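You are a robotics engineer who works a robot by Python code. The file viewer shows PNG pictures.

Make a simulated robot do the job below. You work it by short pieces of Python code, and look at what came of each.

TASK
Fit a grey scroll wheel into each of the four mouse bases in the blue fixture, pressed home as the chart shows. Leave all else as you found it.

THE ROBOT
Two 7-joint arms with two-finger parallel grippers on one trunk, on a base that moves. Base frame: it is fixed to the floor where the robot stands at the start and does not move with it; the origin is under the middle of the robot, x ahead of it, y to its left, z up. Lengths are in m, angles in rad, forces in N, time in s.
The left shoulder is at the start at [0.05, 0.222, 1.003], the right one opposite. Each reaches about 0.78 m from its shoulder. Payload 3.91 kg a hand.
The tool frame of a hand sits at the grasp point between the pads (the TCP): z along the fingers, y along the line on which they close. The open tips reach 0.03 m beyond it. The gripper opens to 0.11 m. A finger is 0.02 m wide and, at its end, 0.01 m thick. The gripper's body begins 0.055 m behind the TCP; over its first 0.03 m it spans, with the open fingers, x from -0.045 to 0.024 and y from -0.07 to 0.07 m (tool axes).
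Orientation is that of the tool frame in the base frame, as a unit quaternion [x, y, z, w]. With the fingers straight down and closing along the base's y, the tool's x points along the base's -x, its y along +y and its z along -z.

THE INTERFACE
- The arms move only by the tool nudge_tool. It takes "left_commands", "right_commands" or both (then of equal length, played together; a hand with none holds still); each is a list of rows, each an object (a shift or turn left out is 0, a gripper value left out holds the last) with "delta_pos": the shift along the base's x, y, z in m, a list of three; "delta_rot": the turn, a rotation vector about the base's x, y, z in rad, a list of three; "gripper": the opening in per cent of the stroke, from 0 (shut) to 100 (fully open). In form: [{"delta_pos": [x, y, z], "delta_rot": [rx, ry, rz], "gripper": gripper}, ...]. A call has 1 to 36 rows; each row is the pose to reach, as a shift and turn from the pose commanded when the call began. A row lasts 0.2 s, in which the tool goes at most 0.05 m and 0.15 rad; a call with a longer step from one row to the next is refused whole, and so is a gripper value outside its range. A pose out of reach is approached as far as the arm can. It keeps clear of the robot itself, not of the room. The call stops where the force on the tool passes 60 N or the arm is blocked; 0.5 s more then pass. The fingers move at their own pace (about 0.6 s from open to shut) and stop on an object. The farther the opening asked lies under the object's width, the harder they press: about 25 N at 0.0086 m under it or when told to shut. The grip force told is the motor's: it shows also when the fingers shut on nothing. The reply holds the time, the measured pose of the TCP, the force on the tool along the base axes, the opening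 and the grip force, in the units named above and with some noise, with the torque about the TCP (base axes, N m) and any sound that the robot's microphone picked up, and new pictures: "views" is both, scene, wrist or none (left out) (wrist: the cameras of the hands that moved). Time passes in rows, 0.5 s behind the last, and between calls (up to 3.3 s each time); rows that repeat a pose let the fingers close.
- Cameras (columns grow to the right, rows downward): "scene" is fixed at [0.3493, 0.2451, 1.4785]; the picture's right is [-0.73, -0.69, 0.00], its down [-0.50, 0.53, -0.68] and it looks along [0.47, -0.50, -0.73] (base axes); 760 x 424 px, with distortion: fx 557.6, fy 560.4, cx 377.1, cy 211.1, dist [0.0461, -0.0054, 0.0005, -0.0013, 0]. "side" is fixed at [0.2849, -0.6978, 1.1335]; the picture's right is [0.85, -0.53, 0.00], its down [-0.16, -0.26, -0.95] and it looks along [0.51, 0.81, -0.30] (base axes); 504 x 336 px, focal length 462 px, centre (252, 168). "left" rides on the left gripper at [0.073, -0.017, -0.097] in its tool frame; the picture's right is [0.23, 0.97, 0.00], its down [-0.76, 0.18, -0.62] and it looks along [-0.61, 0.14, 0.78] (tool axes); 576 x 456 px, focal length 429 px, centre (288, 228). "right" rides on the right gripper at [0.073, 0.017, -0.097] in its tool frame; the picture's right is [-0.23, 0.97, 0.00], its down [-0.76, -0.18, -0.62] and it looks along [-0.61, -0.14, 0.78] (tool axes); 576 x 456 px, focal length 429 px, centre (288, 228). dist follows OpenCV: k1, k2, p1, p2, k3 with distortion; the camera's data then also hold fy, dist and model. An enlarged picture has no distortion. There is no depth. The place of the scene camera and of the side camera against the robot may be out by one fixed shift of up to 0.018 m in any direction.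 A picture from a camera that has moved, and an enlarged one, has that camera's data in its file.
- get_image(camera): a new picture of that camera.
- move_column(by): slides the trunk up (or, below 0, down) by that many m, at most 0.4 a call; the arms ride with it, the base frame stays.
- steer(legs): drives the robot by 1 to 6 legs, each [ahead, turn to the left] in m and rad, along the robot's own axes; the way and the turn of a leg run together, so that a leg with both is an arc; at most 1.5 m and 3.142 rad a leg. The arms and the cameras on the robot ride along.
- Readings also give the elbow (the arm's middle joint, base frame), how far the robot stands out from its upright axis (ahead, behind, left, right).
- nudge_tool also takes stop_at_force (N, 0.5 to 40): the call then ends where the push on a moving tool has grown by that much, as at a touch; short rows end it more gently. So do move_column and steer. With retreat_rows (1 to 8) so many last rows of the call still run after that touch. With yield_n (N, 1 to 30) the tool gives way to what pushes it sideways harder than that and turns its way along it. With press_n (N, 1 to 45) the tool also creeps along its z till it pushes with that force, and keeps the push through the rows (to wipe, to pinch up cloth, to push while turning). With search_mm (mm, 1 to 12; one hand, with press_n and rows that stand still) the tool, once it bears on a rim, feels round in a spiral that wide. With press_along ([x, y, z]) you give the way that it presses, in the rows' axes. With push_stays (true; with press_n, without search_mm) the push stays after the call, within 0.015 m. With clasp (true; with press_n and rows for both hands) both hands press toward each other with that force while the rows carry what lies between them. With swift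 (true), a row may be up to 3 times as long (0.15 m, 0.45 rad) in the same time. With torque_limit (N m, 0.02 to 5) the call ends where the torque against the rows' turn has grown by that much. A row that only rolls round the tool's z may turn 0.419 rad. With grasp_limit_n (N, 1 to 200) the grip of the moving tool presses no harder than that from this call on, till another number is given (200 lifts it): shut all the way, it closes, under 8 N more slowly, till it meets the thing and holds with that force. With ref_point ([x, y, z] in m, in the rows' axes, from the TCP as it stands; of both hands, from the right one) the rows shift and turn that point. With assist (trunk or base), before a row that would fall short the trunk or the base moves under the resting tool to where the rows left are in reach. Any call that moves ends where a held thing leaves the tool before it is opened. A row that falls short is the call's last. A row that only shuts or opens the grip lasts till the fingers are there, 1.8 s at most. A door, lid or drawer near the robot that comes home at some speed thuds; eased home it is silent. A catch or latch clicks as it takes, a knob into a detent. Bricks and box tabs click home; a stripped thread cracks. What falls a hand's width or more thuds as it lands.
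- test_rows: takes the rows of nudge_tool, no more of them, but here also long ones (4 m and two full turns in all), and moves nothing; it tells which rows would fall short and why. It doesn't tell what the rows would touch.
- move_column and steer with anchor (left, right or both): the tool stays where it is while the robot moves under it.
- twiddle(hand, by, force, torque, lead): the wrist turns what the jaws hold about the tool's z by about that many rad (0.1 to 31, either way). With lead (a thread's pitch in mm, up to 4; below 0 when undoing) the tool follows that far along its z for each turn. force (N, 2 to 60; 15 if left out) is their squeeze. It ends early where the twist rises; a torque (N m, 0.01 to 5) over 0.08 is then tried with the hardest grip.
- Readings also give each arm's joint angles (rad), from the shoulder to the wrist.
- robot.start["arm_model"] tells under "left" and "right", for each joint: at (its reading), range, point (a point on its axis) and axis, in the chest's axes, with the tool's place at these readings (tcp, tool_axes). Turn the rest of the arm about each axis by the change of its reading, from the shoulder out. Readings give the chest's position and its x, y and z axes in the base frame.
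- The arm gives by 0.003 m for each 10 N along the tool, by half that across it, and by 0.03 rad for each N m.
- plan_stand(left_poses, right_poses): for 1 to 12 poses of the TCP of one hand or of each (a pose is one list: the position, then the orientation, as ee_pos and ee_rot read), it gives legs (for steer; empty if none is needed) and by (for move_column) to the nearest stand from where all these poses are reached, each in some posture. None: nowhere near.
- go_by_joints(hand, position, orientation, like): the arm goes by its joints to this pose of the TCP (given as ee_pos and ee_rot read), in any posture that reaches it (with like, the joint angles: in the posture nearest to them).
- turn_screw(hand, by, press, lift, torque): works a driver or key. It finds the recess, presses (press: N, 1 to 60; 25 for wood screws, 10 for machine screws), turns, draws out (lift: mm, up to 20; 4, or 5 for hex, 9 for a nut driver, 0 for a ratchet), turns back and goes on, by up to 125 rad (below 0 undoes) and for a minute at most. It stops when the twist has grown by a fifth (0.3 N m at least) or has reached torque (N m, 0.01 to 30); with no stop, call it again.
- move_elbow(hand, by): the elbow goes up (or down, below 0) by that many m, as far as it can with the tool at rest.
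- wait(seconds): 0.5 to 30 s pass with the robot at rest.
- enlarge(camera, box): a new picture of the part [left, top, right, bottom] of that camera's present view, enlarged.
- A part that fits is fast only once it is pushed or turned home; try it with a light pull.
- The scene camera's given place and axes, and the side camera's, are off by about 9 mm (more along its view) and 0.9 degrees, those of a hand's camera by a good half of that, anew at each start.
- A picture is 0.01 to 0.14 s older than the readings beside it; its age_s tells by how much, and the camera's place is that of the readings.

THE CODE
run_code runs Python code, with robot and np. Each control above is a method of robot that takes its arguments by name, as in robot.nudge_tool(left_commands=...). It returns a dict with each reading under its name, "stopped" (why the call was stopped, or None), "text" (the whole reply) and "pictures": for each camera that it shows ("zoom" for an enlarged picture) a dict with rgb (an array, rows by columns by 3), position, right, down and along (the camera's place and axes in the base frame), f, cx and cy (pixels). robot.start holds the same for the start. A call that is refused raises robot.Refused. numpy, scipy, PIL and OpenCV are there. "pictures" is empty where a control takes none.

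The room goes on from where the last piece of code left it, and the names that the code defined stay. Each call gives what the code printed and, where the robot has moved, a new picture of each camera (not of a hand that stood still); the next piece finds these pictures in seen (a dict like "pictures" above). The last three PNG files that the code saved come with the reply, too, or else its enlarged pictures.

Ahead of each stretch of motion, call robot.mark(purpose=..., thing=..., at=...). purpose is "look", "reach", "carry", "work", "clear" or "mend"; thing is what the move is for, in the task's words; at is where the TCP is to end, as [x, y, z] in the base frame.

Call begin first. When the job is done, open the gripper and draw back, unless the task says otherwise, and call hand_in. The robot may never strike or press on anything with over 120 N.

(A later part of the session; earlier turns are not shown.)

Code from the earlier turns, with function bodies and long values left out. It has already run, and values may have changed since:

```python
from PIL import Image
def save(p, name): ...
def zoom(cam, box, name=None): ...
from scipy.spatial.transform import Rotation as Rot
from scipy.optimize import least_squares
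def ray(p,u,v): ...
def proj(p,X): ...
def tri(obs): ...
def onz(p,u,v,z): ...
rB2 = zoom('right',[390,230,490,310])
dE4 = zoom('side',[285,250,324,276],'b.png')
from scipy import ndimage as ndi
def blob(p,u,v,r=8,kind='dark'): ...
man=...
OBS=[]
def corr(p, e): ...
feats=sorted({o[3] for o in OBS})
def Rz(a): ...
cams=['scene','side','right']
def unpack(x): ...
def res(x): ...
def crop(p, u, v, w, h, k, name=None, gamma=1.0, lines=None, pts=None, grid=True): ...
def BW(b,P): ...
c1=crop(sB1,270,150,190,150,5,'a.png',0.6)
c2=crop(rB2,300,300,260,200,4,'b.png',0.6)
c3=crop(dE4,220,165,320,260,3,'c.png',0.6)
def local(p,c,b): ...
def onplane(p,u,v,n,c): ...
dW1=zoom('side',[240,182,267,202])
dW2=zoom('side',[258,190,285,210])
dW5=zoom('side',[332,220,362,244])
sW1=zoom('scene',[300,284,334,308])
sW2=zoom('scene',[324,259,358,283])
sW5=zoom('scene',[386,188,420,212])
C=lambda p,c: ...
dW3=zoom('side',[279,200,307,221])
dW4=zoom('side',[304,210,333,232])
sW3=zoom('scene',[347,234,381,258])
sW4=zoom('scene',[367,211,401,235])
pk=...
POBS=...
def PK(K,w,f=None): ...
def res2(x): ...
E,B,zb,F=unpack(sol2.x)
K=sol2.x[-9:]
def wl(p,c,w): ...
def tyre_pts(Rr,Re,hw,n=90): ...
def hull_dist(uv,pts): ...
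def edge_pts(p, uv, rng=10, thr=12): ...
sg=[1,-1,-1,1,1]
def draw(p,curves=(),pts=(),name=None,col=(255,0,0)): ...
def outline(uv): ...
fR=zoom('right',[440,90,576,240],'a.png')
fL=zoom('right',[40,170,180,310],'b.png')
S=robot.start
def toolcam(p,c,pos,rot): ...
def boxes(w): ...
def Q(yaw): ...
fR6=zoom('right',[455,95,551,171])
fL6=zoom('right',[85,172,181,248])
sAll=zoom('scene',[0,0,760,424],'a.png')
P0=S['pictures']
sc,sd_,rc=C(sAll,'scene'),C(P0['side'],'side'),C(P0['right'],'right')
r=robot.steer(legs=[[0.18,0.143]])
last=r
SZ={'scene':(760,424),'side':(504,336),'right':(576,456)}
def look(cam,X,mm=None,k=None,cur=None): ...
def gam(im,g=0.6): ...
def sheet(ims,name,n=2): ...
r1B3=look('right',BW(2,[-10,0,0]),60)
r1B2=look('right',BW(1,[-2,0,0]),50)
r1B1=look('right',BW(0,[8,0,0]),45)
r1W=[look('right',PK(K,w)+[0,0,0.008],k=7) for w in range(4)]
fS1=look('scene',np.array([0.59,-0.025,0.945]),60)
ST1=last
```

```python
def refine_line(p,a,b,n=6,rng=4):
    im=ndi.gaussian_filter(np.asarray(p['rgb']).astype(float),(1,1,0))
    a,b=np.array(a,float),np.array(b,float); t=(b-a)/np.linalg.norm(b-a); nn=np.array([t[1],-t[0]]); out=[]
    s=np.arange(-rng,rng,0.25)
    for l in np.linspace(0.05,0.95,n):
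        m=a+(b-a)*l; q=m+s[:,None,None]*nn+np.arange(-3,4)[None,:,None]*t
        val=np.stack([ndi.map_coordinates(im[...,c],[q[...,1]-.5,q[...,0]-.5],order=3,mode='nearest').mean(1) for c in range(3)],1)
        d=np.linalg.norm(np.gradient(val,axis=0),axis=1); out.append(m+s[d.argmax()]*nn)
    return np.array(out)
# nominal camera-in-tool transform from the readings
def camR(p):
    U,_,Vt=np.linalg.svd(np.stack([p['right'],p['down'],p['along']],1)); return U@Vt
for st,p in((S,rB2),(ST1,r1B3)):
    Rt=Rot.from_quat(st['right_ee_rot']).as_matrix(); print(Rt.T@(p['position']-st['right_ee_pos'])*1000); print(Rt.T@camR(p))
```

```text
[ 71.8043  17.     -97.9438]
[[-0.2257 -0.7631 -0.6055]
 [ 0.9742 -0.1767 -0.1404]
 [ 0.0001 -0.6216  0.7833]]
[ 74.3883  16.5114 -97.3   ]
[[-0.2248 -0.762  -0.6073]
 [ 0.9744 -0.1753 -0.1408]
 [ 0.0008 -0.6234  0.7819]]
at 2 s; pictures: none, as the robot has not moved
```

```python
ph=np.arctan(0.2322); al=np.array([-np.cos(ph)*0.6233,-np.sin(ph)*0.6233,0.7820]); al/=np.linalg.norm(al)
rt=np.array([-np.sin(ph),np.cos(ph),0]); RCT=np.stack([rt,np.cross(al,rt),al],1); PCT=np.array([0.073,0.017,-0.0974])
def toolpose(p):
    Rt=camR(p)@RCT.T; return np.array(p['position'])-Rt@PCT,Rt
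PAR=dict(scene=E['scene'].copy(),side=E['side'].copy(),right=E['right'].copy(),B=B.copy(),zb=np.array([zb]),K=K.copy(),fing=np.array([0.010,0.026,0.001]))
for f in feats: PAR['F'+f]=F[f].copy()
PAR['FEH']=np.array([0.15,5.0,7.45])/1000
for f,v in dict(sFL=[12.6,4.55,0],sFR=[12.6,-7.2,0],sRR=[-11.9,-7.2,0],sRL=[-12,4.55,0],pTR=[-4.9,9.7,12.1],pTF=[5,9.7,12.1],eTR=[-4.3,5.07,11.9],eTF=[4.5,5.07,11.9]).items(): PAR['F'+f]=np.array(v)/1000
for w in range(5):
    PAR['WL%d'%w]=np.array([0.85*sg[w],-13.5*sg[w],13.3])/1000
VIEWS=[]  # dict(p,cam,st,obs=[(kind,idx,feat,u,v,sigma)])
def addview(p,cam,st,obs):
    if cam=='right' and 'S'+st not in PAR: PAR['S'+st]=np.zeros(6)
    VIEWS.append(dict(p=p,cam=cam,st=st,obs=obs,R=camR(p)))
def baseobs(p,b,d,r=9):
    o=[]
    for f,(u,v) in d.items():
        s=1.0
        if f[0] in 'dw':
            q=blob(p,u,v,r=r,kind='dark' if f[0]=='d' else 'white')
            if q and np.hypot(q[0]-u,q[1]-v)<2.5: u,v=q; s=0.5
        o.append(('B',b,f,u+.5,v+.5,s))
    return o
for nm,b in man:
    p=globals()[nm]
    addview(p,{'s':'scene','r':'right','d':'side'}[nm[0]],'0',[('B',b,f,u,v,s) for pp,c,bb,f,u,v,s in OBS if pp is p])
for nm,w in pk:
    p=globals()[nm]
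    addview(p,{'s':'scene','d':'side'}[nm[0]],'0',[('P',w,f,u,v,s) for pp,c,ww,f,u,v,s in POBS if pp is p])
for p,c,w,uv in[(dW1,'side',0,(313,200)),(sW1,'scene',0,(450,110)),(dW5,'side',4,(329,192)),(sW5,'scene',4,(456,143)),(dW4,'side',3,(349,185)),(sW4,'scene',3,(450,111)),(dW3,'side',2,(173,116)),(sW3,'scene',2,(283,297)),(dW2,'side',1,(175,141)),(sW2,'scene',1,(282,298))]:
    addview(p,c,'0',[('W',w,'L',uv[0]+.5,uv[1]+.5,2.0)])
for p,c,b,s,d in[(c1,'scene',0,4,dict(sFL=(141,349),sFR=(327,113),sRR=(871,465),sRL=(690,709),eTR=(508,453),eTF=(308,321),pTR=(448,556),pTF=(222,408))),
 (c2,'right',1,3,dict(sFL=(729,541),sRR=(252,146),sRL=(619,49),eTR=(781,470),eTF=(819,650),pTR=(932,423),pTF=(972,627))),
 (c3,'side',3,3,dict(sFL=(585,345),sFR=(832,478),sRR=(330,717),eTR=(233,185),eTF=(417,103),pTR=(125,135),pTF=(331,42)))]:
    addview(p,c,'0',[('B',b,f,u,v,s) for f,(u,v) in d.items()])
addview(r1B3,'right','1',baseobs(r1B3,2,dict(dC=(15,34),dB=(129,173),dA=(199,234),wR=(167,136),dE=(300,111),dF=(366,94),wL=(372,182),dD=(441,232),IC=(172,59),CB=(234,159),YR=(234,395),YL=(446,344),sRR=(226,202),sRL=(305,181),sFL=(388,362),pTR=(339,257),pTF=(374,332))))
addview(r1B2,'right','1',baseobs(r1B2,1,dict(dB=(89,12),dA=(157,90),wL=(384,22),dD=(453,88),YR=(169,294),YL=(444,229),sRR=(194,49),sRL=(302,22),sFL=(348,256),sFR=(246,280),pTR=(367,109),pTF=(386,207)),r=11))
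addview(r1B1,'right','1',baseobs(r1B1,0,dict(YR=(141,93),YL=(475,14),sFR=(210,81),sFL=(333,52))))
for w,d,L in[(0,dict(RRB=(214,61),RLB=(319,42),RRT=(232,113),RLT=(342,94)),(163,265)),(1,dict(RRB=(205,62),RLB=(308,45),RRT=(211,116),RLT=(316,98)),(428,204)),(2,dict(RRB=(209,72),RLB=(303,54),RRT=(206,125),RLT=(303,108)),(411,209)),(3,dict(RRB=(210,76),RLB=(298,60),RRT=(197,130),RLT=(288,114)),(155,266))]:
    addview(r1W[w],'right','1',[('P',w,f,u+.5,v+.5,2.0) for f,(u,v) in d.items()]+[('W',w,'L',L[0]+.5,L[1]+.5,2.0)])
FING=[]  # (p,cam,toolpose or None,width,side,edge,pts)
def addfing(p,cam,tp,wd,side,edge,a,b,n=4):
    FING.append((p,cam,tp,wd,side,edge,refine_line(p,a,b,n)))
addfing(fL6,'right',None,0.1102,-1,'tip',(308,88),(426,308));addfing(fL,'right',None,0.1102,-1,'far',(436,198),(344,447));addfing(fL6,'right',None,0.1102,-1,'near',(242,69),(280,63),2)
addfing(fR6,'right',None,0.1102,1,'tip',(131,115),(117,410));addfing(fR,'right',None,0.1102,1,'far',(275,243),(408,447));addfing(fR6,'right',None,0.1102,1,'near',(150,96),(195,87),2)
def pcam(v,P):
    e=P[v['cam']]; R0_=v['R']; pos=np.array(v['p']['position'])
    if v['cam']=='right':
        s=P['S'+v['st']]; pos=pos+s[:3]; R0_=Rot.from_rotvec(s[3:]).as_matrix()@R0_
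    return pos+R0_@e[:3],R0_@Rot.from_rotvec(e[3:]).as_matrix()
def rz(a): c,s=np.cos(a),np.sin(a); return np.array([[c,-s,0],[s,c,0],[0,0,1]])
Rz=rz
SPOS,SROT=0.0002,0.0005
def resP(P,detail=False):
    r=[]
    for v in VIEWS:
        pos,Rm=pcam(v,P); X=[]
        for k,i,f,*_ in v['obs']:
            if k=='B': X.append(np.r_[P['B'][i,:2],P['zb']]+rz(P['B'][i,2])@P['F'+f])
            elif k=='P': X.append(PK(P['K'],i,f))
            else: X.append(PK(P['K'],i)+rz(P['K'][3])@P['W%s%d'%(f,i)])
        c=(np.array(X)-pos)@Rm; p=v['p']; o=np.array([x[3:] for x in v['obs']])
        r.append(((c[:,:2]/c[:,2:]*p['f']+[p['cx'],p['cy']]-o[:,:2])/o[:,2:]).ravel())
    a,T,rr=P['fing']; e=P['right']
    for p,cam,tp,wd,side,edge,pts in FING:
        pos=PCT+RCT@e[:3]; Rm=RCT@Rot.from_rotvec(e[3:]).as_matrix()
        d=np.c_[(pts-[p['cx'],p['cy']])/p['f'],np.ones(len(pts))]@Rm.T
        y=side*(wd/2+rr)
        A,t,out={'tip':([0,y,T-rr],[1,0,0],[0,-side,1]),'far':([-a+rr,y,0],[0,0,1],[-1,-side,0]),'near':([a-rr,y,T-rr],[0,1,0],[1,0,1])}[edge]
        n=np.cross(d,t); n/=np.linalg.norm(n,axis=1)[:,None]; n*=np.sign(n@out)[:,None]
        r.append((n@(pos-A)-rr)/0.0001)
    pri=[P['scene'][:3]/0.012,P['scene'][3:]/0.01,P['side'][:3]/0.012,P['side'][3:]/0.01,P['right'][:3]/0.004,P['right'][3:]/0.006,[(a-0.01)/0.0005,(T-0.028)/0.003,(rr-0.001)/0.0003]]
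    for k in P:
        if k[0]=='S': pri+=[P[k][:3]/SPOS,P[k][3:]/SROT]
        if k[:2]=='Fd': pri.append([P[k][2]/1e-5])
    pri.append([(P['FeTR'][0]+P['FeTF'][0]+P['FpTR'][0]+P['FpTF'][0])/1e-5,(P['FEH'][1]-0.005)/1e-4,(P['FYL'][1]+P['FYR'][1])/1e-5,(P['FYL'][0]-P['FYR'][0])/1e-5])
    if detail: return r,pri
    return np.concatenate(r+[np.ravel(x) for x in pri])
def solve():
    global E,B,zb,K,F,feats
    keys=list(PAR); sh=[PAR[k].shape for k in keys]; ix=np.cumsum([0]+[PAR[k].size for k in keys])
    un=lambda x:{k:x[ix[i]:ix[i+1]].reshape(sh[i]) for i,k in enumerate(keys)}
    s=least_squares(lambda x:resP(un(x)),np.concatenate([PAR[k].ravel() for k in keys]),x_scale=0.001,max_nfev=10)
    PAR.update(un(s.x)); SD=un(np.sqrt(np.diag(np.linalg.pinv(s.jac.T@s.jac))))
    E={c:PAR[c] for c in cams};B=PAR['B'];zb=PAR['zb'][0];K=PAR['K'];F={k[1:]:PAR[k] for k in PAR if k[0]=='F'};feats=list(F)
    print('chi2',2*s.cost,len(s.fun),len(s.x))
    for k in keys:
        if k[0] not in 'FW': print(k,np.round(PAR[k]*1000,2).tolist(),'sd',np.round(SD[k]*1000,2).ravel()[:6])
solve()
print([round(float(np.sqrt((x**2).mean())),1) for x in resP(PAR,True)[0]])
```

```text
chi2 277.4550021069975 596 136
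scene [9.34, 6.61, -1.33, -19.04, -13.37, -3.47] sd [0.82 1.77 1.96 1.12 1.12 0.93]
side [-15.5, 0.7, 4.33, 0.28, -6.72, -1.47] sd [0.71 2.34 1.31 1.14 0.97 1.05]
right [-4.53, -0.65, 1.97, 0.4, -0.29, -0.99] sd [0.14 1.45 1.82 1.18 0.84 0.58]
B [[566.1, 9.23, 146.44], [579.92, -82.86, 146.84], [593.74, -174.92, 146.79], [607.57, -267.03, 146.46]] sd [0.34 0.28 2.77 0.35 0.19 2.74]
zb [827.73] sd [2.35]
K [714.28, -109.86, 813.53, 149.05, 54.51, 12.02, 4.85, 8.24, 0.18] sd [0.57 0.25 2.37 0.91 0.09 0.05]
fing [9.88, 26.49, 0.97] sd [0.11 2.31 0.29]
S0 [0.09, -0.3, -0.14, 0.07, -0.09, -0.46] sd [0.2  0.17 0.18 0.45 0.48 0.4 ]
S1 [-0.08, 0.3, 0.14, 0.18, 0.08, 0.03] sd [0.2  0.17 0.18 0.44 0.48 0.43]
[0.4, 0.4, 0.4, 0.3, 0.7, 0.6, 0.4, 2.1, 1.2, 0.8, 1.0, 0.6, 1.0, 0.7, 0.4, 0.4, 0.6, 0.7, 0.5, 0.5, 0.5, 0.7, 0.3, 0.1, 0.1, 0.1, 0.1, 0.5, 0.4, 0.5, 0.3, 0.2, 0.4, 0.4, 0.5, 0.6, 0.4, 0.5, 0.7, 0.7, 0.6, 0.7, 0.3, 0.2, 0.6, 0.2, 0.3, 0.6]
at 2 s; pictures: none, as the robot has not moved
```

```python
def curpose():
    return toolpose(robot.get_image(camera='right')['pictures']['right'])
def prof(n,acc=0.25):
    t=np.linspace(0,1,1001); v=np.minimum(1,np.minimum(t,1-t)/acc+0.08); s=np.cumsum(v); s=(s-s[0])/(s[-1]-s[0])
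    return np.interp(np.arange(1,n+1)/n,t,s)
def row(dp=(0,0,0),dr=(0,0,0),g=None):
    d={'delta_pos':[float(x) for x in dp],'delta_rot':[float(x) for x in dr]}
    if g is not None: d['gripper']=float(g)
    return d
def WC(w): return PK(K,w)+rz(K[3])@np.array([0.00078*sg[w],0,0.0132])
def rv(Ra,Rb): return Rot.from_matrix(Rb@Ra.T).as_rotvec()
p0,Rt0=curpose(); print(p0,last['right_ee_pos'])
Rg=Q(0.148-np.pi/2).as_matrix(); tgt=WC(1)+[0,0,0.05]
d=rv(Rt0,Rg)
print(robot.test_rows(right_commands=[row(tgt-p0,d),row(tgt-p0-[0,0,0.026],d),row(tgt-p0,d),row(BW(1,[0,0,70])-p0,d+[0,0,np.pi/2]),row(BW(1,[0,0,35])-p0,d+[0,0,np.pi]),row(WC(0)+[0,0,0.024]-p0,d+[0,0,np.pi]),row(BW(0,[0,0,35])-p0,d+[0,0,np.pi]),row(WC(4)+[0,0,0.024]-p0,d+[0,0,np.pi]),row(BW(3,[0,0,35])-p0,d+[0,0,np.pi])])['text'])
```

```text
[ 0.5976 -0.083   0.9582] [0.5989, -0.0823, 0.9583]
every row is in reach
at 2 s; pictures: scene, side
```

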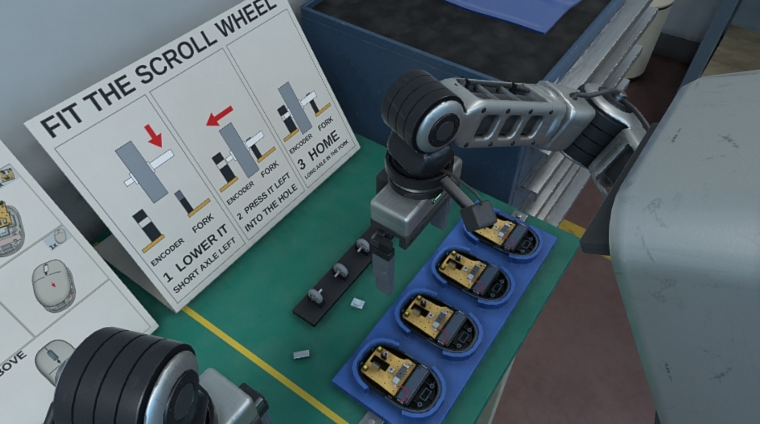

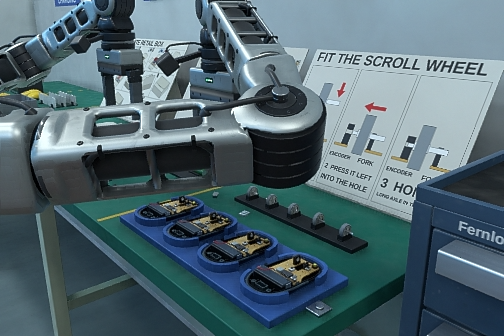

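```python
LOG=[]
def go(rows,**kw):
    global last
    r=robot.nudge_tool(right_commands=rows,**kw); last=r
    p,Rt=curpose(); LOG.append((rows[-1],r['right_ee_pos'],r['right_ee_rot'],p,Rt))
    for l in r['text'].split('\n'):
        if not l.startswith(('left_','stands','chest axes','trunk','robot x')): print(l)
    print('stopped',r['stopped'],'| cam-derived',p*1000)
    return r
tgt=WC(1)+[0,0,0.045]
robot.mark(purpose='reach',thing='grey scroll wheel',at=[float(v) for v in WC(1)+[0,0,0.024]])
D=tgt-p0
rows=[row([D[0]*(1-(1-s)**1.6),D[1]*(1-(1-s)**1.6),D[2]*s**1.5],d*s,100-67*min(1,s*1.4)) for s in prof(16)]
go(rows)
```

```text
clock: 5.2
right_ee_pos: [0.7048, -0.0547, 0.8723]
right_ee_rot: [0.654, 0.757, 0.0, -0.002]
right_ft_force: [0.3, 0.0, -0.6]
right_wrist_torque: [-0.02, -0.01, 0.01]
right_gripper_width: 0.036
right_gripper_force: 0.1
right_joint angles: [1.707, 0.525, -1.588, 1.403, 1.681, -1.641, 2.454]
right_elbow: [0.542, -0.29, 1.039]
right joints allow a turn about the tool's z of: [0.524, -5.411]
chest position: [0.1787, 0.013, 1.0038]
stopped None | cam-derived [705.8783 -56.1947 872.5364]
at 5 s; pictures: scene, right, side
```

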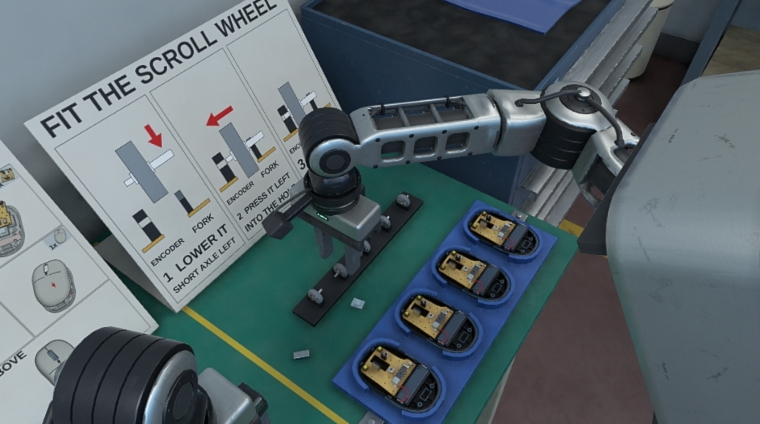

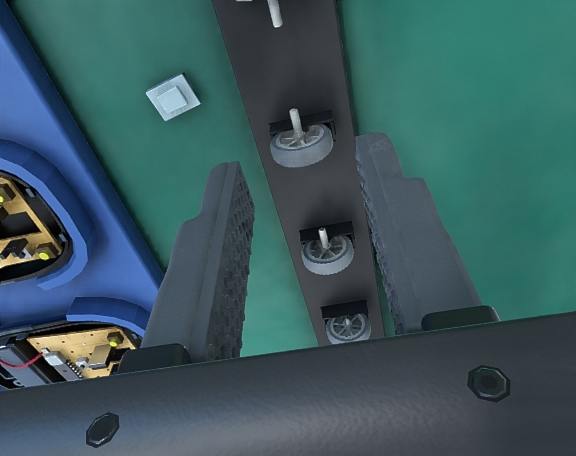

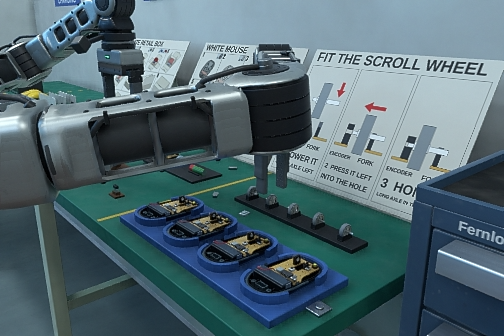

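```python
ST2=last
tp2=curpose()
def TW(tp,P): return tp[0]+(np.asarray(P,float)/1000)@tp[1].T
r2W=[look('right',PK(K,w)+[0,0,0.008],k=5) for w in (1,2,3)]
r2B3=look('right',BW(2,[8,0,0]),k=4); r2B4=look('right',BW(3,[-5,5,0]),k=5)
r2fL=look('right',TW(tp2,[0,-20,20]),k=3.5); r2fR=look('right',TW(tp2,[0,20,20]),k=3.5)
d2=look('side',TW(tp2,[0,0,33]),k=6); s2=look('scene',TW(tp2,[0,0,33]),k=7)
pf=['FLT','FLB','RLT','RLB','RRT','RRB','FRT','FRB']
sheet([draw(dict(rgb=gam(p['rgb'])),pts=[proj(C(p,'right'),PK(K,w,f)) for f in pf[:4]]) for p,w in zip(r2W,(1,2,3))]+[draw(p,pts=[proj(C(p,'right'),BW(b,F[f]*1000)) for f in feats]) for p,b in((r2B3,2),(r2B4,3))],'a.png',3)
def boxes(w):
    out=[];a,T,_=PAR['fing']*1000
    for s in(1,-1):
        out.append(np.array([[a,s*w/2,T],[-a,s*w/2,T],[-a,s*(w/2+10),T],[a,s*(w/2+10),T]]))
        out.append(np.array([[a,s*w/2,T],[-a,s*w/2,T],[-a,s*w/2,0],[a,s*w/2,0]]))
    return out
sheet([draw(dict(rgb=gam(p['rgb'])),[proj(C(p,'right'),TW(tp2,x)) for x in boxes(36.0)]) for p in(r2fL,r2fR)],'b.png')
sheet([draw(dict(rgb=gam(p['rgb'])),[proj(C(p,c),TW(tp2,x)) for x in boxes(36.0)]) for p,c in((d2,'side'),(s2,'scene'))],'c.png')
```

```text
at 5 s; pictures: a.png, b.png, c.png
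```

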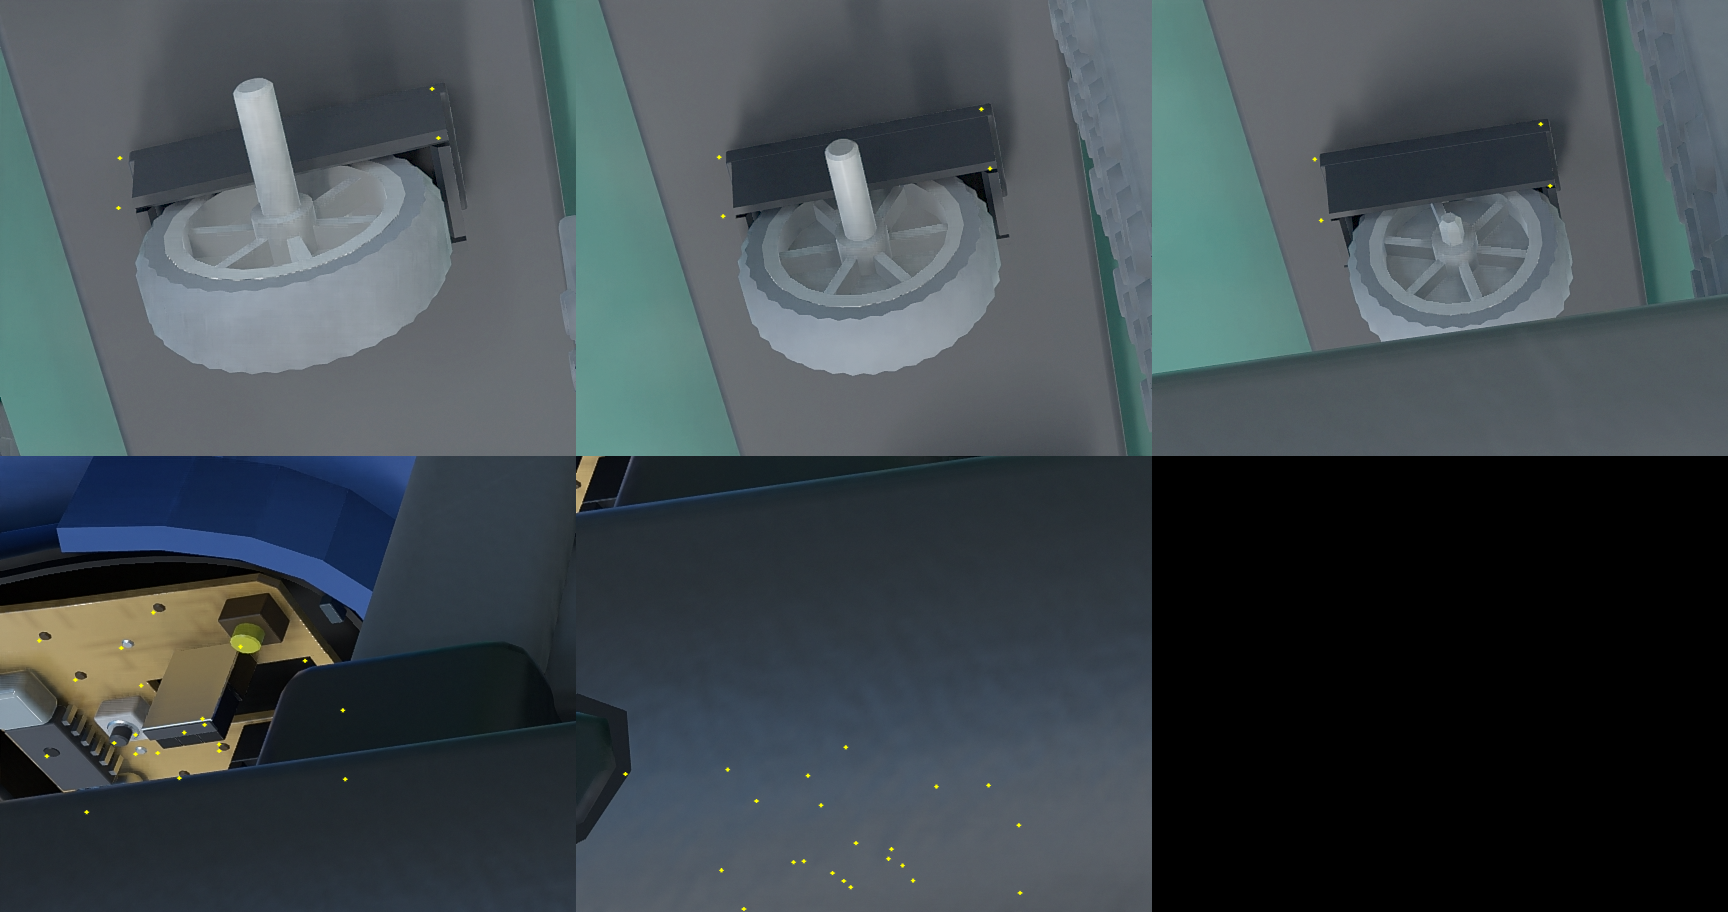

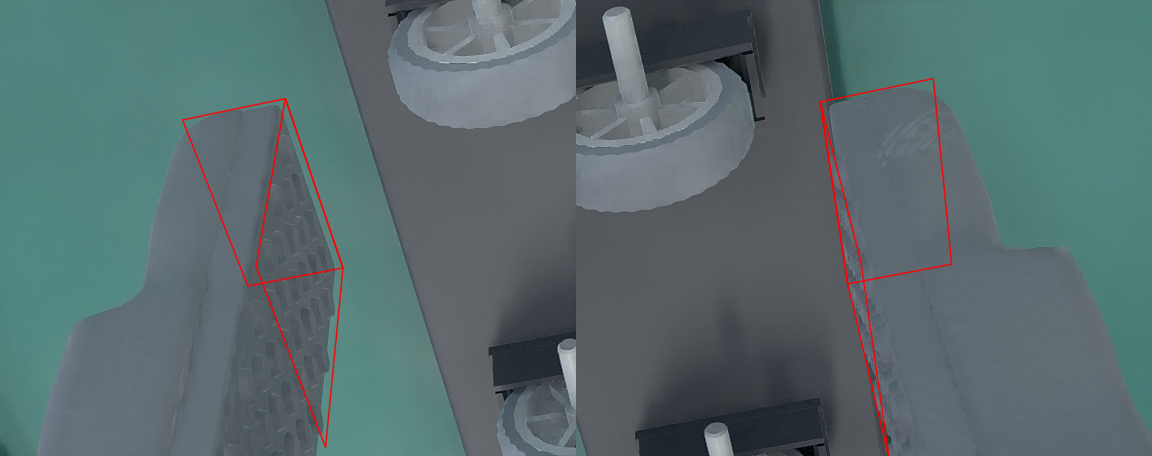

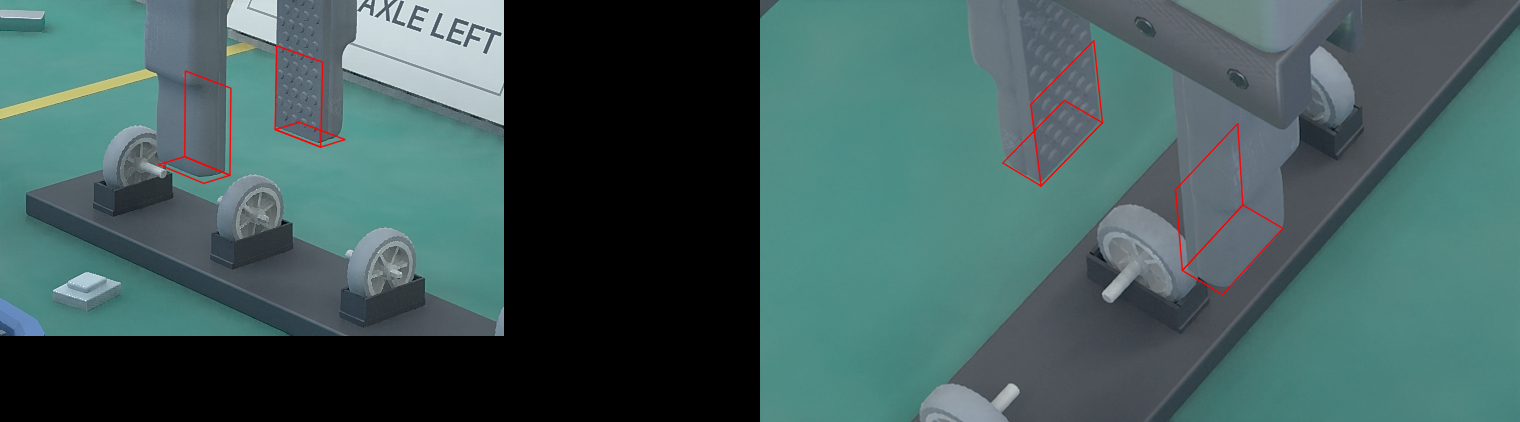

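```python
for p,w,d,L in[(r2W[0],1,dict(RLB=(129,151),FLB=(444,82),RLT=(131,207),FLT=(448,139)),(254,86)),(r2W[1],2,dict(RLB=(149,151),FLB=(415,103),RLT=(157,215),FLT=(421,167)),(266,147)),(r2W[2],3,dict(RLB=(167,154),FLB=(396,119),RLT=(177,219),FLT=(404,184)),None)]:
    addview(p,'right','2',[('P',w,f,u+.5,v+.5,2.0 if f[2]=='B' else 3.0) for f,(u,v) in d.items()]+([('W',w,'L',L[0]+.5,L[1]+.5,1.5)] if L else []))
addview(r2B3,'right','2',baseobs(r2B3,2,dict(dD=(159,151),dF=(44,180),wL=(127,187),dE=(80,219),IC=(51,296),YL=(246,186),CB=(120,283))))
FING=[f[:5]+((f[5],{'tip':0,'far':-1,'near':1}[f[5]]),)+f[6:] for f in FING]
addfing(r2fL,'right',None,0.0360,-1,('near',1),(246,111),(274,105),2)
addfing(r2fL,'right',None,0.0360,-1,('tip',0),(282,112),(332,262),4)
addfing(r2fR,'right',None,0.0360,1,('near',1),(260,101),(286,95),2)
addfing(d2,'side',('2',r2fL),0.036,1,('tip',0),(279,129),(318,143),3)
addfing(d2,'side',('2',r2fL),0.036,1,('far',1),(276,60),(275,120),3)
addfing(d2,'side',('2',r2fL),0.036,-1,('far',-1),(226,80),(225,165),3)
addfing(d2,'side',('2',r2fL),0.036,-1,('near',-1),(212,176),(221,174),1)
addfing(s2,'scene',('2',r2fL),0.036,1,('tip',0),(286,177),(337,126),3)
addfing(s2,'scene',('2',r2fL),0.036,1,('far',-1),(333,50),(340,115),3)
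addfing(s2,'scene',('2',r2fL),0.036,-1,('far',1),(413,85),(420,190),3)
addfing(fS1,'scene',('1',r1B3),0.1102,1,('far',1),(410,40),(404,270),3)
PAR['fing']=np.r_[PAR['fing'][:3],0.0005]
def resP(P,detail=False):
    r=[]
    for v in VIEWS:
        pos,Rm=pcam(v,P); X=[]
        for k,i,f,*_ in v['obs']:
            if k=='B': X.append(np.r_[P['B'][i,:2],P['zb']]+rz(P['B'][i,2])@P['F'+f])
            elif k=='P': X.append(PK(P['K'],i,f))
            else: X.append(PK(P['K'],i)+rz(P['K'][3])@P['W%s%d'%(f,i)])
        c=(np.array(X)-pos)@Rm; p=v['p']; o=np.array([x[3:] for x in v['obs']])
        r.append(((c[:,:2]/c[:,2:]*p['f']+[p['cx'],p['cy']]-o[:,:2])/o[:,2:]).ravel())
    a,T,rr,off=P['fing']
    for p,cam,tp,wd,side,(edge,sx),pts in FING:
        e=P[cam]
        if cam=='right': pos=PCT+RCT@e[:3]; Rm=RCT@Rot.from_rotvec(e[3:]).as_matrix()
        else:
            s=P['S'+tp[0]]; Rt=Rot.from_rotvec(s[3:]).as_matrix()@camR(tp[1])@RCT.T; pt=tp[1]['position']+s[:3]-Rt@PCT
            Rc=camR(p); pos=Rt.T@(p['position']+Rc@e[:3]-pt); Rm=Rt.T@Rc@Rot.from_rotvec(e[3:]).as_matrix()
        d=np.c_[(pts-[p['cx'],p['cy']])/p['f'],np.ones(len(pts))]@Rm.T
        y=side*(wd/2+rr+off)
        A,t,out={'tip':([0,y,T-rr],[1,0,0],[0,-side,1]),'far':([sx*(a-rr),y,0],[0,0,1],[sx,-side,0]),'near':([sx*(a-rr),y,T-rr],[0,1,0],[sx,0,1])}[edge]
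        n=np.cross(d,t); n/=np.linalg.norm(n,axis=1)[:,None]; n*=np.sign(n@out)[:,None]
        r.append((n@(pos-A)-rr)/(0.0001 if cam=='right' else 0.0002))
    pri=[P['scene'][:3]/0.012,P['scene'][3:]/0.01,P['side'][:3]/0.012,P['side'][3:]/0.01,P['right'][:3]/0.004,P['right'][3:]/0.006,[(a-0.01)/0.0005,(T-0.028)/0.003,(rr-0.001)/0.0003,(off-0.0005)/0.0003]]
    for k in P:
        if k[0]=='S': pri+=[P[k][:3]/SPOS,P[k][3:]/SROT]
        if k[:2]=='Fd': pri.append([P[k][2]/1e-5])
    pri.append([(P['FeTR'][0]+P['FeTF'][0]+P['FpTR'][0]+P['FpTF'][0])/1e-5,(P['FEH'][1]-0.005)/1e-4,(P['FYL'][1]+P['FYR'][1])/1e-5,(P['FYL'][0]-P['FYR'][0])/1e-5])
    if detail: return r,pri
    return np.concatenate(r+[np.ravel(x) for x in pri])
# drop the doubtful hand-read dots of the side views
for v in VIEWS:
    if v['cam']=='side' and v['p'] is not dE4: v['obs']=[o for o in v['obs'] if not(o[0]=='B' and o[2] in('dA','dB') and o[5]==1.0)]
SPOS,SROT=0.0004,0.001
solve()
print([round(float(np.sqrt((x**2).mean())),1) for x in resP(PAR,True)[0]])
for f in feats: print(f,F[f]*1000)
for w in range(5): print(PAR['WL%d'%w]*1000)
```

```text
chi2 232.26499553248567 667 143
scene [7.9, 6.09, -6.51, -19.4, -12.46, -3.36] sd [0.69 1.73 1.91 0.88 0.94 0.8 ]
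side [-15.38, 0.83, -1.63, -0.7, -5.74, -0.96] sd [0.76 2.3  1.19 0.83 0.94 0.84]
right [-4.45, -0.89, 1.31, 0.91, -0.9, -1.17] sd [0.15 1.44 1.81 0.97 0.95 0.54]
B [[566.4, 10.18, 145.96], [580.27, -82.75, 146.18], [594.15, -175.62, 146.32], [608.05, -268.56, 146.36]] sd [0.28 0.29 2.62 0.27 0.26 2.57]
zb [826.01] sd [2.33]
K [715.88, -110.09, 811.52, 148.39, 55.0, 12.12, 4.87, 8.35, 0.23] sd [0.35 0.29 2.33 0.96 0.07 0.04]
fing [9.92, 27.15, 0.77, 0.57] sd [0.09 2.31 0.26 0.08]
S0 [-0.96, -0.63, 0.01, 0.2, 0.36, -1.07] sd [0.33 0.31 0.3  0.73 0.83 0.65]
S1 [0.35, 0.32, 0.03, 0.78, -0.5, -0.35] sd [0.27 0.27 0.26 0.71 0.83 0.64]
S2 [0.64, 0.3, -0.05, 0.61, -0.15, 0.93] sd [0.32 0.28 0.29 0.84 0.85 0.65]
[0.4, 0.4, 0.5, 0.3, 0.8, 0.6, 0.3, 0.4, 0.5, 0.4, 0.6, 0.7, 1.0, 0.8, 0.5, 0.5, 0.6, 0.8, 0.5, 0.5, 0.6, 0.6, 0.3, 0.2, 0.2, 0.2, 0.1, 0.5, 0.5, 1.0, 0.5, 1.3, 0.4, 0.4, 0.5, 0.6, 0.4, 0.4, 0.8, 0.7, 0.7, 0.7, 1.0, 0.8, 0.7, 0.4, 0.7, 0.4, 0.6, 0.2, 0.3, 0.7, 0.2, 0.8, 0.2, 0.6, 0.3, 0.2, 1.0, 1.0, 1.0, 0.2, 0.8]
CB [-17.2369  -0.8716   4.6164]
EH [0.2913 4.9873 7.344 ]
IC [-29.4385  -3.0363   3.549 ]
YL [10.5257 15.5159  4.9985]
YR [ 10.5257 -15.5159   5.1346]
dA [ -8.9401 -12.0055  -0.0007]
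dB [-17.9396 -17.0052   0.0015]
dC [-35.9342 -22.052   -0.0001]
dD [-2.0088 18.9864 -0.0019]
dE [-19.981    7.971    0.0007]
dF [-20.0029  16.9746   0.0004]
dG [-34.0219  18.9598   0.0002]
wL [-10.0853  13.0421   0.0361]
wR [-21.0331  -9.9789   0.0321]
sFL [12.5938  4.5817 -0.1958]
sFR [12.5472 -7.1617 -0.2147]
sRR [-11.8527  -7.0714  -0.2435]
sRL [-11.9694   4.5746  -0.1331]
pTR [-4.9576  9.7254 12.0038]
pTF [ 4.9292  9.7559 12.0397]
eTR [-4.4142  5.1062 11.8595]
eTF [ 4.4426  5.0756 11.858 ]
[  0.9528 -13.3815  13.1403]
[-0.6252 13.6984 13.2245]
[-0.6369 13.66   13.1928]
[  0.8192 -13.4454  13.3335]
[  0.8166 -13.3289  13.1827]
at 5 s; pictures: none, as the robot has not moved
```

```python
def stpose(p,st):
    s=PAR['S'+st]; Rt=Rot.from_rotvec(s[3:]).as_matrix()@camR(p)@RCT.T
    return p['position']+s[:3]-Rt@PCT,Rt
def WC(w): return PK(K,w)+rz(K[3])@np.array([PAR['WL%d'%w][0],0.0001,0.0132])
TIP=PAR['fing'][1]
WIN=np.array([0.0013,0,TIP-0.0026])
pt,Rt=stpose(r2fL,'2')
print('wheel in tool',Rt.T@(WC(1)-pt)*1000)
Rg=Q(0.147-np.pi/2).as_matrix()
D=WC(1)-Rg@WIN-pt; d=rv(Rt,Rg); print(D*1000,d)
go([row(D*s,d*s) for s in (0.25,0.6,0.88,1)])
def wheel_curves(c,ax=(1,0,0)):
    # outline point sets (mm); ax points to the long axle
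    ax=np.array(ax,float);ax/=np.linalg.norm(ax); u=np.cross(ax,[0,0,1]);u/=np.linalg.norm(u); M=np.stack([u,ax,np.cross(u,ax)],0)
    t=np.linspace(0,2*np.pi,24,endpoint=False)
    cyl=lambda prof_: np.vstack([np.c_[r*np.cos(t),np.full(24,y),r*np.sin(t)] for r,y in prof_])
    return [x@M+c for x in (tyre_pts(*TY),cyl([(1.45,4.2),(1.45,13.2),(1.15,13.5)]),cyl([(1.15,-4.2),(1.15,-7.0),(0.7,-7.5)]))]
TY=(11.62,10.9,3.05)
tp3=curpose()
r3=look('right',WC(1),k=3.5); d3=look('side',WC(1),k=12); s3=look('scene',WC(1),k=12)
sheet([draw(dict(rgb=gam(p['rgb'])),[proj(C(p,c),TW(tp3,x)) for x in boxes(36.0)]) for p,c in((r3,'right'),(d3,'side'),(s3,'scene'))],'c.png')
```

```text
wheel in tool [ 0.0019  0.542  47.7251]
[  0.7037  -1.1338 -23.1718] [-0.0015 -0.0005  0.0022]
clock: 6.6
right_ee_pos: [0.7077, -0.0549, 0.8482]
right_ee_rot: [0.653, 0.757, 0.001, -0.002]
right_ft_force: [-0.2, -0.4, 0.0]
right_wrist_torque: [0.01, 0.0, 0.01]
right_gripper_width: 0.036
right_gripper_force: 0.0
right_joint angles: [1.665, 0.531, -1.599, 1.412, 1.649, -1.604, 2.452]
right_elbow: [0.5415, -0.2926, 1.0267]
right joints allow a turn about the tool's z of: [0.524, -5.411]
chest position: [0.1787, 0.013, 1.0038]
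stopped None | cam-derived [707.063  -55.729  848.5637]
Traceback (most recent call last):
  File "code27", line 22, in <module>
    sheet([draw(dict(rgb=gam(p['rgb'])),[proj(C(p,c),TW(tp3,x)) for x in boxes(36.0)]) for p,c in((r3,'right'),(d3,'side'),(s3,'scene'))],'c.png')
                                                                         ~~~~~^^^^^^
  File "code25", line 12, in boxes
    out=[];a,T,_=PAR['fing']*1000
           ^^^^^
ValueError: too many values to unpack (expected 3)
at 7 s; pictures: scene, right, side, 104_zoom.png, 106_zoom.png, 108_zoom.png
```

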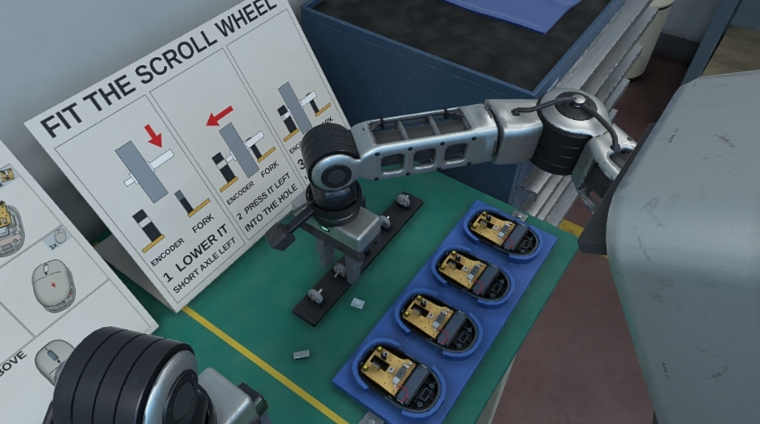

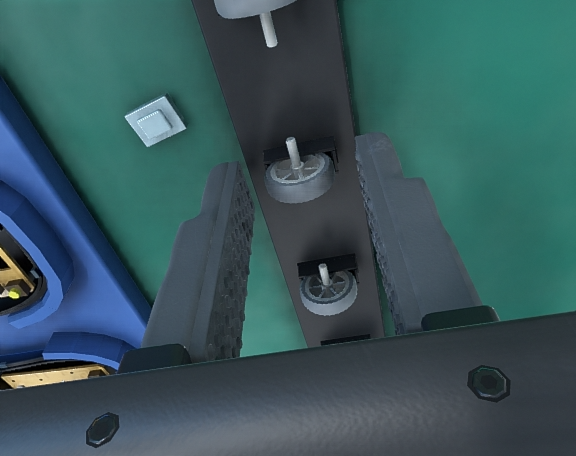

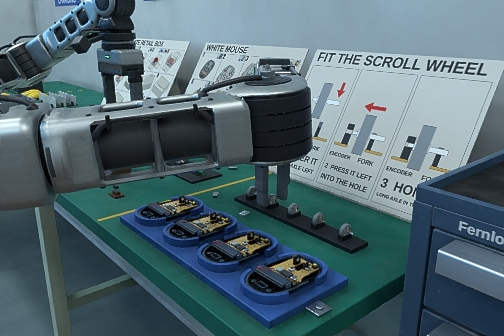

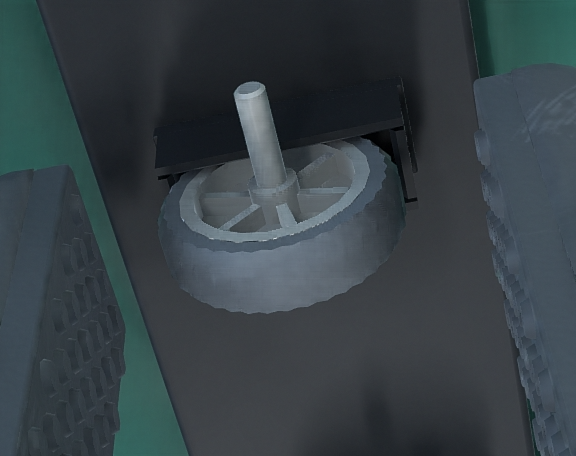

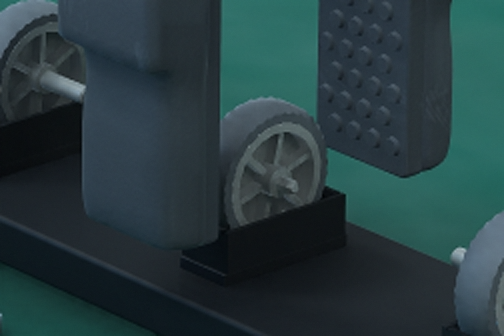

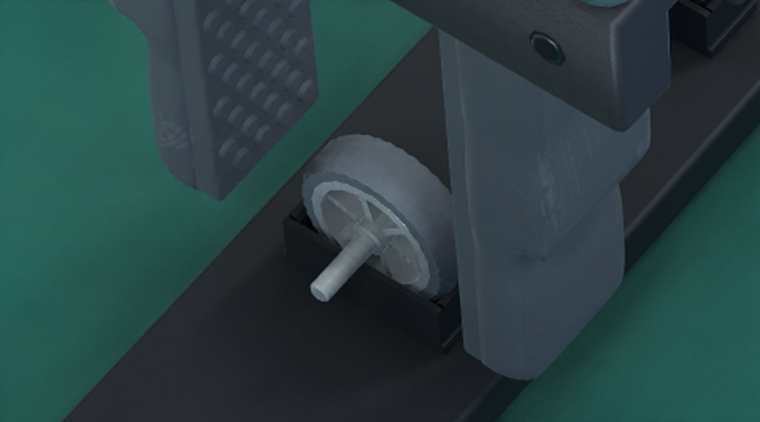

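```python
def boxes(w):
    out=[];a,T=PAR['fing'][:2]*1000
    for s in(1,-1):
        out.append(np.array([[a,s*w/2,T],[-a,s*w/2,T],[-a,s*w/2,0],[a,s*w/2,0]]))
    return out
r3b=look('right',WC(2),k=5); r3a=look('right',WC(0)+[0,-0.01,0],k=5); r3B2=look('right',BW(1,[10,-15,5]),k=5); r3B3=look('right',BW(2,[-10,19,0]),k=5)
sheet([draw(dict(rgb=gam(p['rgb'])),pts=[proj(C(p,'right'),PK(K,w,f)) for f in pf[:4]]+[proj(C(p,'right'),PK(K,w)+rz(K[3])@PAR['WL%d'%w])]) for p,w in zip((r3,r3b,r3a),(1,2,0))]+[draw(p,pts=[proj(C(p,'right'),BW(b,F[f]*1000)) for f in feats]) for p,b in((r3B2,1),(r3B3,2))],'a.png',3)
sheet([draw(dict(rgb=gam(p['rgb'])),[proj(C(p,c),TW(tp3,x)) for x in boxes(37.1)]) for p,c in((d3,'side'),(s3,'scene'))],'c.png')
```

```text
at 7 s; pictures: a.png, c.png
```

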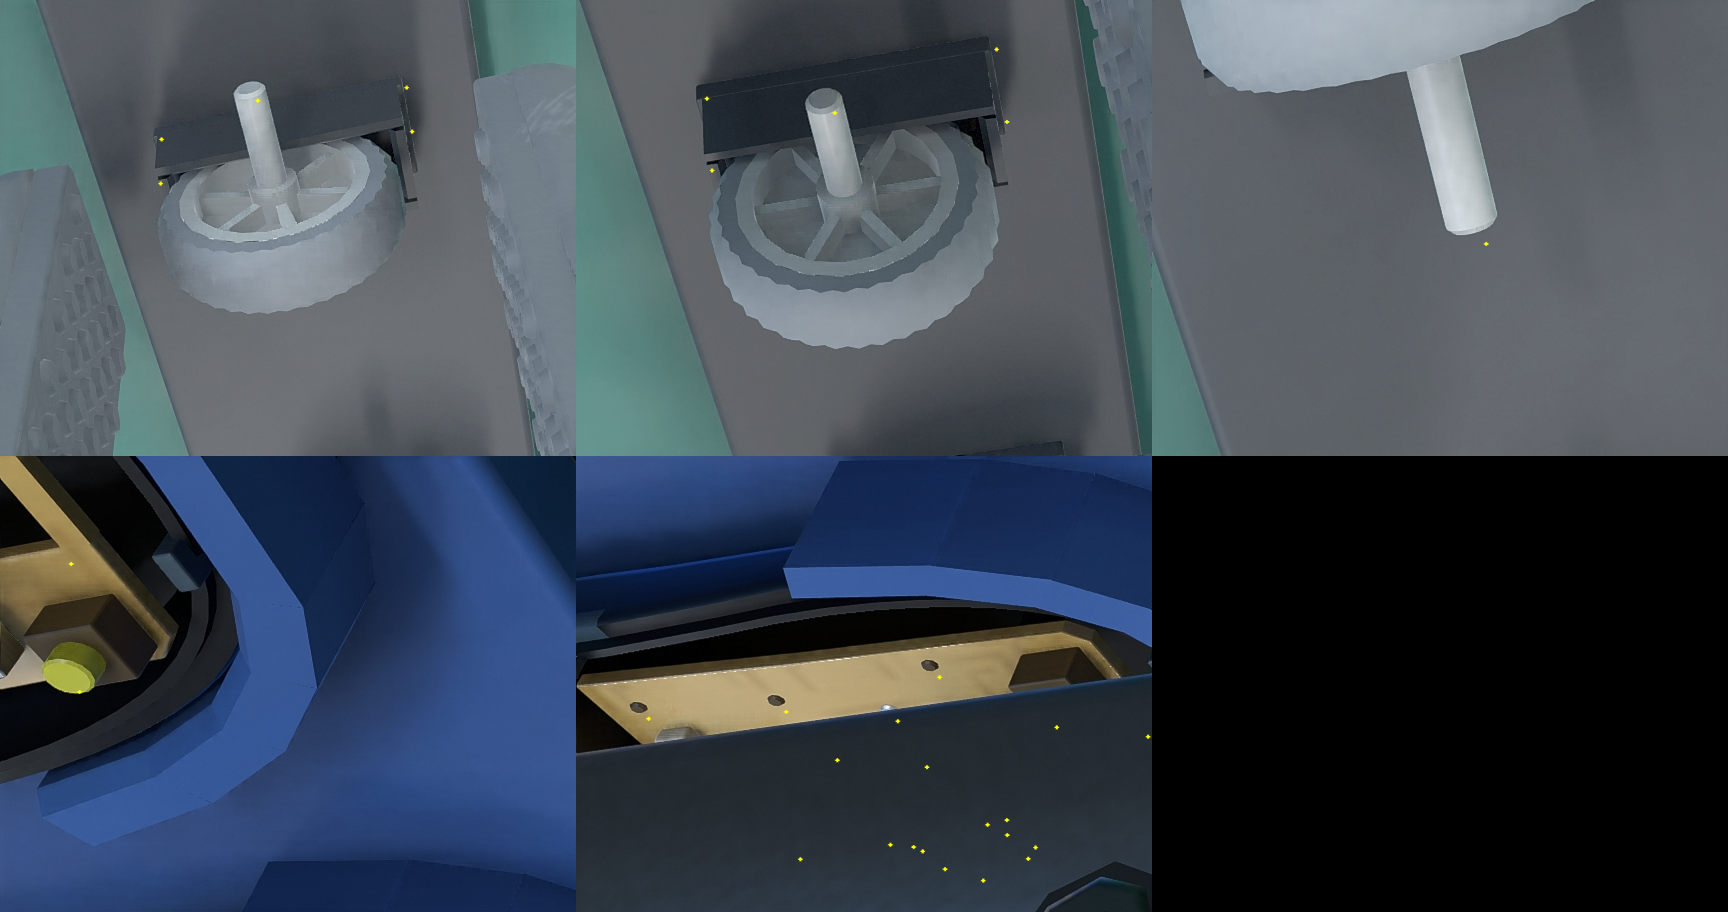

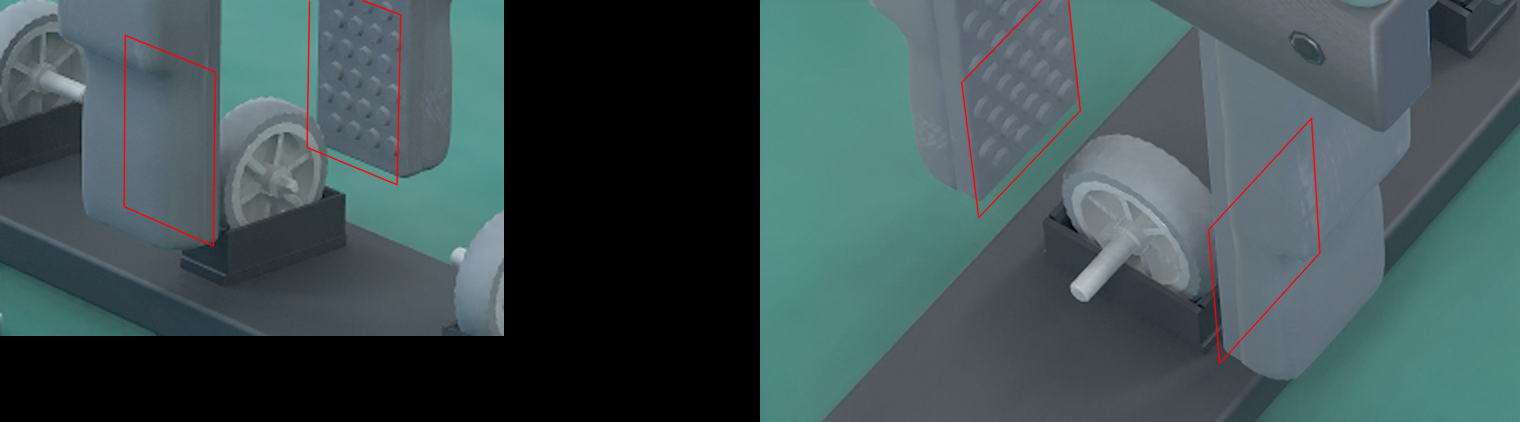

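```python
for p,w,d,L in[(r3,1,dict(RLB=(154,129),FLB=(402,77),RLT=(156,172),FLT=(405,123)),(250,89)),(r3b,2,dict(RLB=(120,86),FLB=(413,36),RLT=(129,160),FLT=(420,112)),(248,98))]:
    addview(p,'right','3',[('P',w,f,u+.5,v+.5,2.0 if f[2]=='B' else 3.0) for f,(u,v) in d.items()]+([('W',w,'L',L[0]+.5,L[1]+.5,1.5)] if L else []))
addview(r3B3,'right','3',baseobs(r3B3,2,dict(dD=(353,209),dF=(200,244),dG=(62,251)),r=13))
addview(r3B2,'right','3',baseobs(r3B2,1,dict(YR=(68,220),sFR=(60,90))))
addfing(d3,'side',('3',r3),0.036,1,('tip',0),(330,147),(398,175),3)
addfing(d3,'side',('3',r3),0.036,1,('far',1),(319,10),(317,105),3)
addfing(d3,'side',('3',r3),0.036,-1,('far',-1),(221,10),(220,105),3)
addfing(d3,'side',('3',r3),0.036,1,('near',-1),(410,176),(426,172),1)
addfing(s3,'scene',('3',r3),0.036,1,('tip',0),(226,196),(314,102),3)
addfing(s3,'scene',('3',r3),0.036,1,('far',-1),(311,10),(318,85),3)
addfing(s3,'scene',('3',r3),0.036,1,('near',1),(198,190),(215,199),2)
SPOS,SROT=0.0007,0.0015
solve()
print([round(float(np.sqrt((x**2).mean())),1) for x in resP(PAR,True)[0]])
TIP=PAR['fing'][1]
for p,s in((r2fL,'2'),(r3,'3')):
    pt,Rt=stpose(p,s); print(pt*1000,'wheel in tool',Rt.T@(WC(1)-pt)*1000,'tip',TIP*1000,rv(Rt,Rg))
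```

```text
chi2 232.62011108770338 721 149
scene [7.75, 6.39, -8.71, -19.14, -12.63, -3.43] sd [0.81 1.74 1.98 0.86 1.02 0.87]
side [-15.15, 1.55, -3.56, -0.05, -6.12, -1.49] sd [0.89 2.31 1.32 0.79 1.05 0.84]
right [-4.56, -0.92, 1.14, 0.88, -0.35, -1.57] sd [0.16 1.45 1.81 1.   1.04 0.55]
B [[566.25, 10.74, 146.14], [580.2, -82.49, 146.48], [594.14, -175.68, 146.67], [608.1, -268.92, 146.71]] sd [0.39 0.39 2.54 0.38 0.37 2.49]
zb [825.4] sd [2.34]
K [716.21, -109.89, 810.97, 148.6, 55.17, 12.15, 4.87, 8.37, 0.25] sd [0.42 0.39 2.34 1.08 0.08 0.04]
fing [9.96, 27.25, 0.84, 0.63] sd [0.09 2.31 0.26 0.08]
S0 [-1.88, -0.85, -0.02, 0.63, -0.07, -0.99] sd [0.5  0.46 0.44 0.92 1.15 0.85]
S1 [0.25, 0.68, 0.12, 0.55, -0.32, -0.81] sd [0.4  0.39 0.39 0.9  1.12 0.79]
S2 [0.95, 0.7, -0.4, 0.46, -0.08, 0.63] sd [0.4  0.39 0.39 1.09 0.98 0.8 ]
S3 [0.77, -0.56, 0.3, 0.34, -0.2, 1.3] sd [0.41 0.39 0.39 1.14 0.97 0.8 ]
[0.4, 0.4, 0.4, 0.3, 0.7, 0.6, 0.3, 0.4, 0.5, 0.4, 0.6, 0.7, 1.0, 0.8, 0.5, 0.5, 0.6, 0.8, 0.5, 0.5, 0.5, 0.6, 0.3, 0.2, 0.2, 0.2, 0.1, 0.5, 0.6, 1.0, 0.4, 1.1, 0.4, 0.4, 0.5, 0.6, 0.4, 0.5, 0.8, 0.7, 0.7, 0.7, 0.9, 0.7, 0.6, 0.4, 0.7, 0.6, 0.2, 0.3, 0.5, 0.3, 0.4, 0.2, 0.2, 0.3, 0.2, 0.6, 0.1, 0.8, 0.0, 0.2, 0.7, 0.9, 0.9, 0.2, 0.6, 0.1, 0.2, 0.2, 0.4, 0.3, 0.5, 0.6]
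[706.8856 -55.4515 872.1005] wheel in tool [-0.0102  0.5166 47.9353] tip 27.246444342627193 [-0.0014 -0.0005  0.0025]
[707.9537 -56.2618 848.8326] wheel in tool [ 0.9896 -0.4238 24.6688] tip 27.246444342627193 [-0.0009 -0.0008  0.0016]
at 7 s; pictures: none, as the robot has not moved
```

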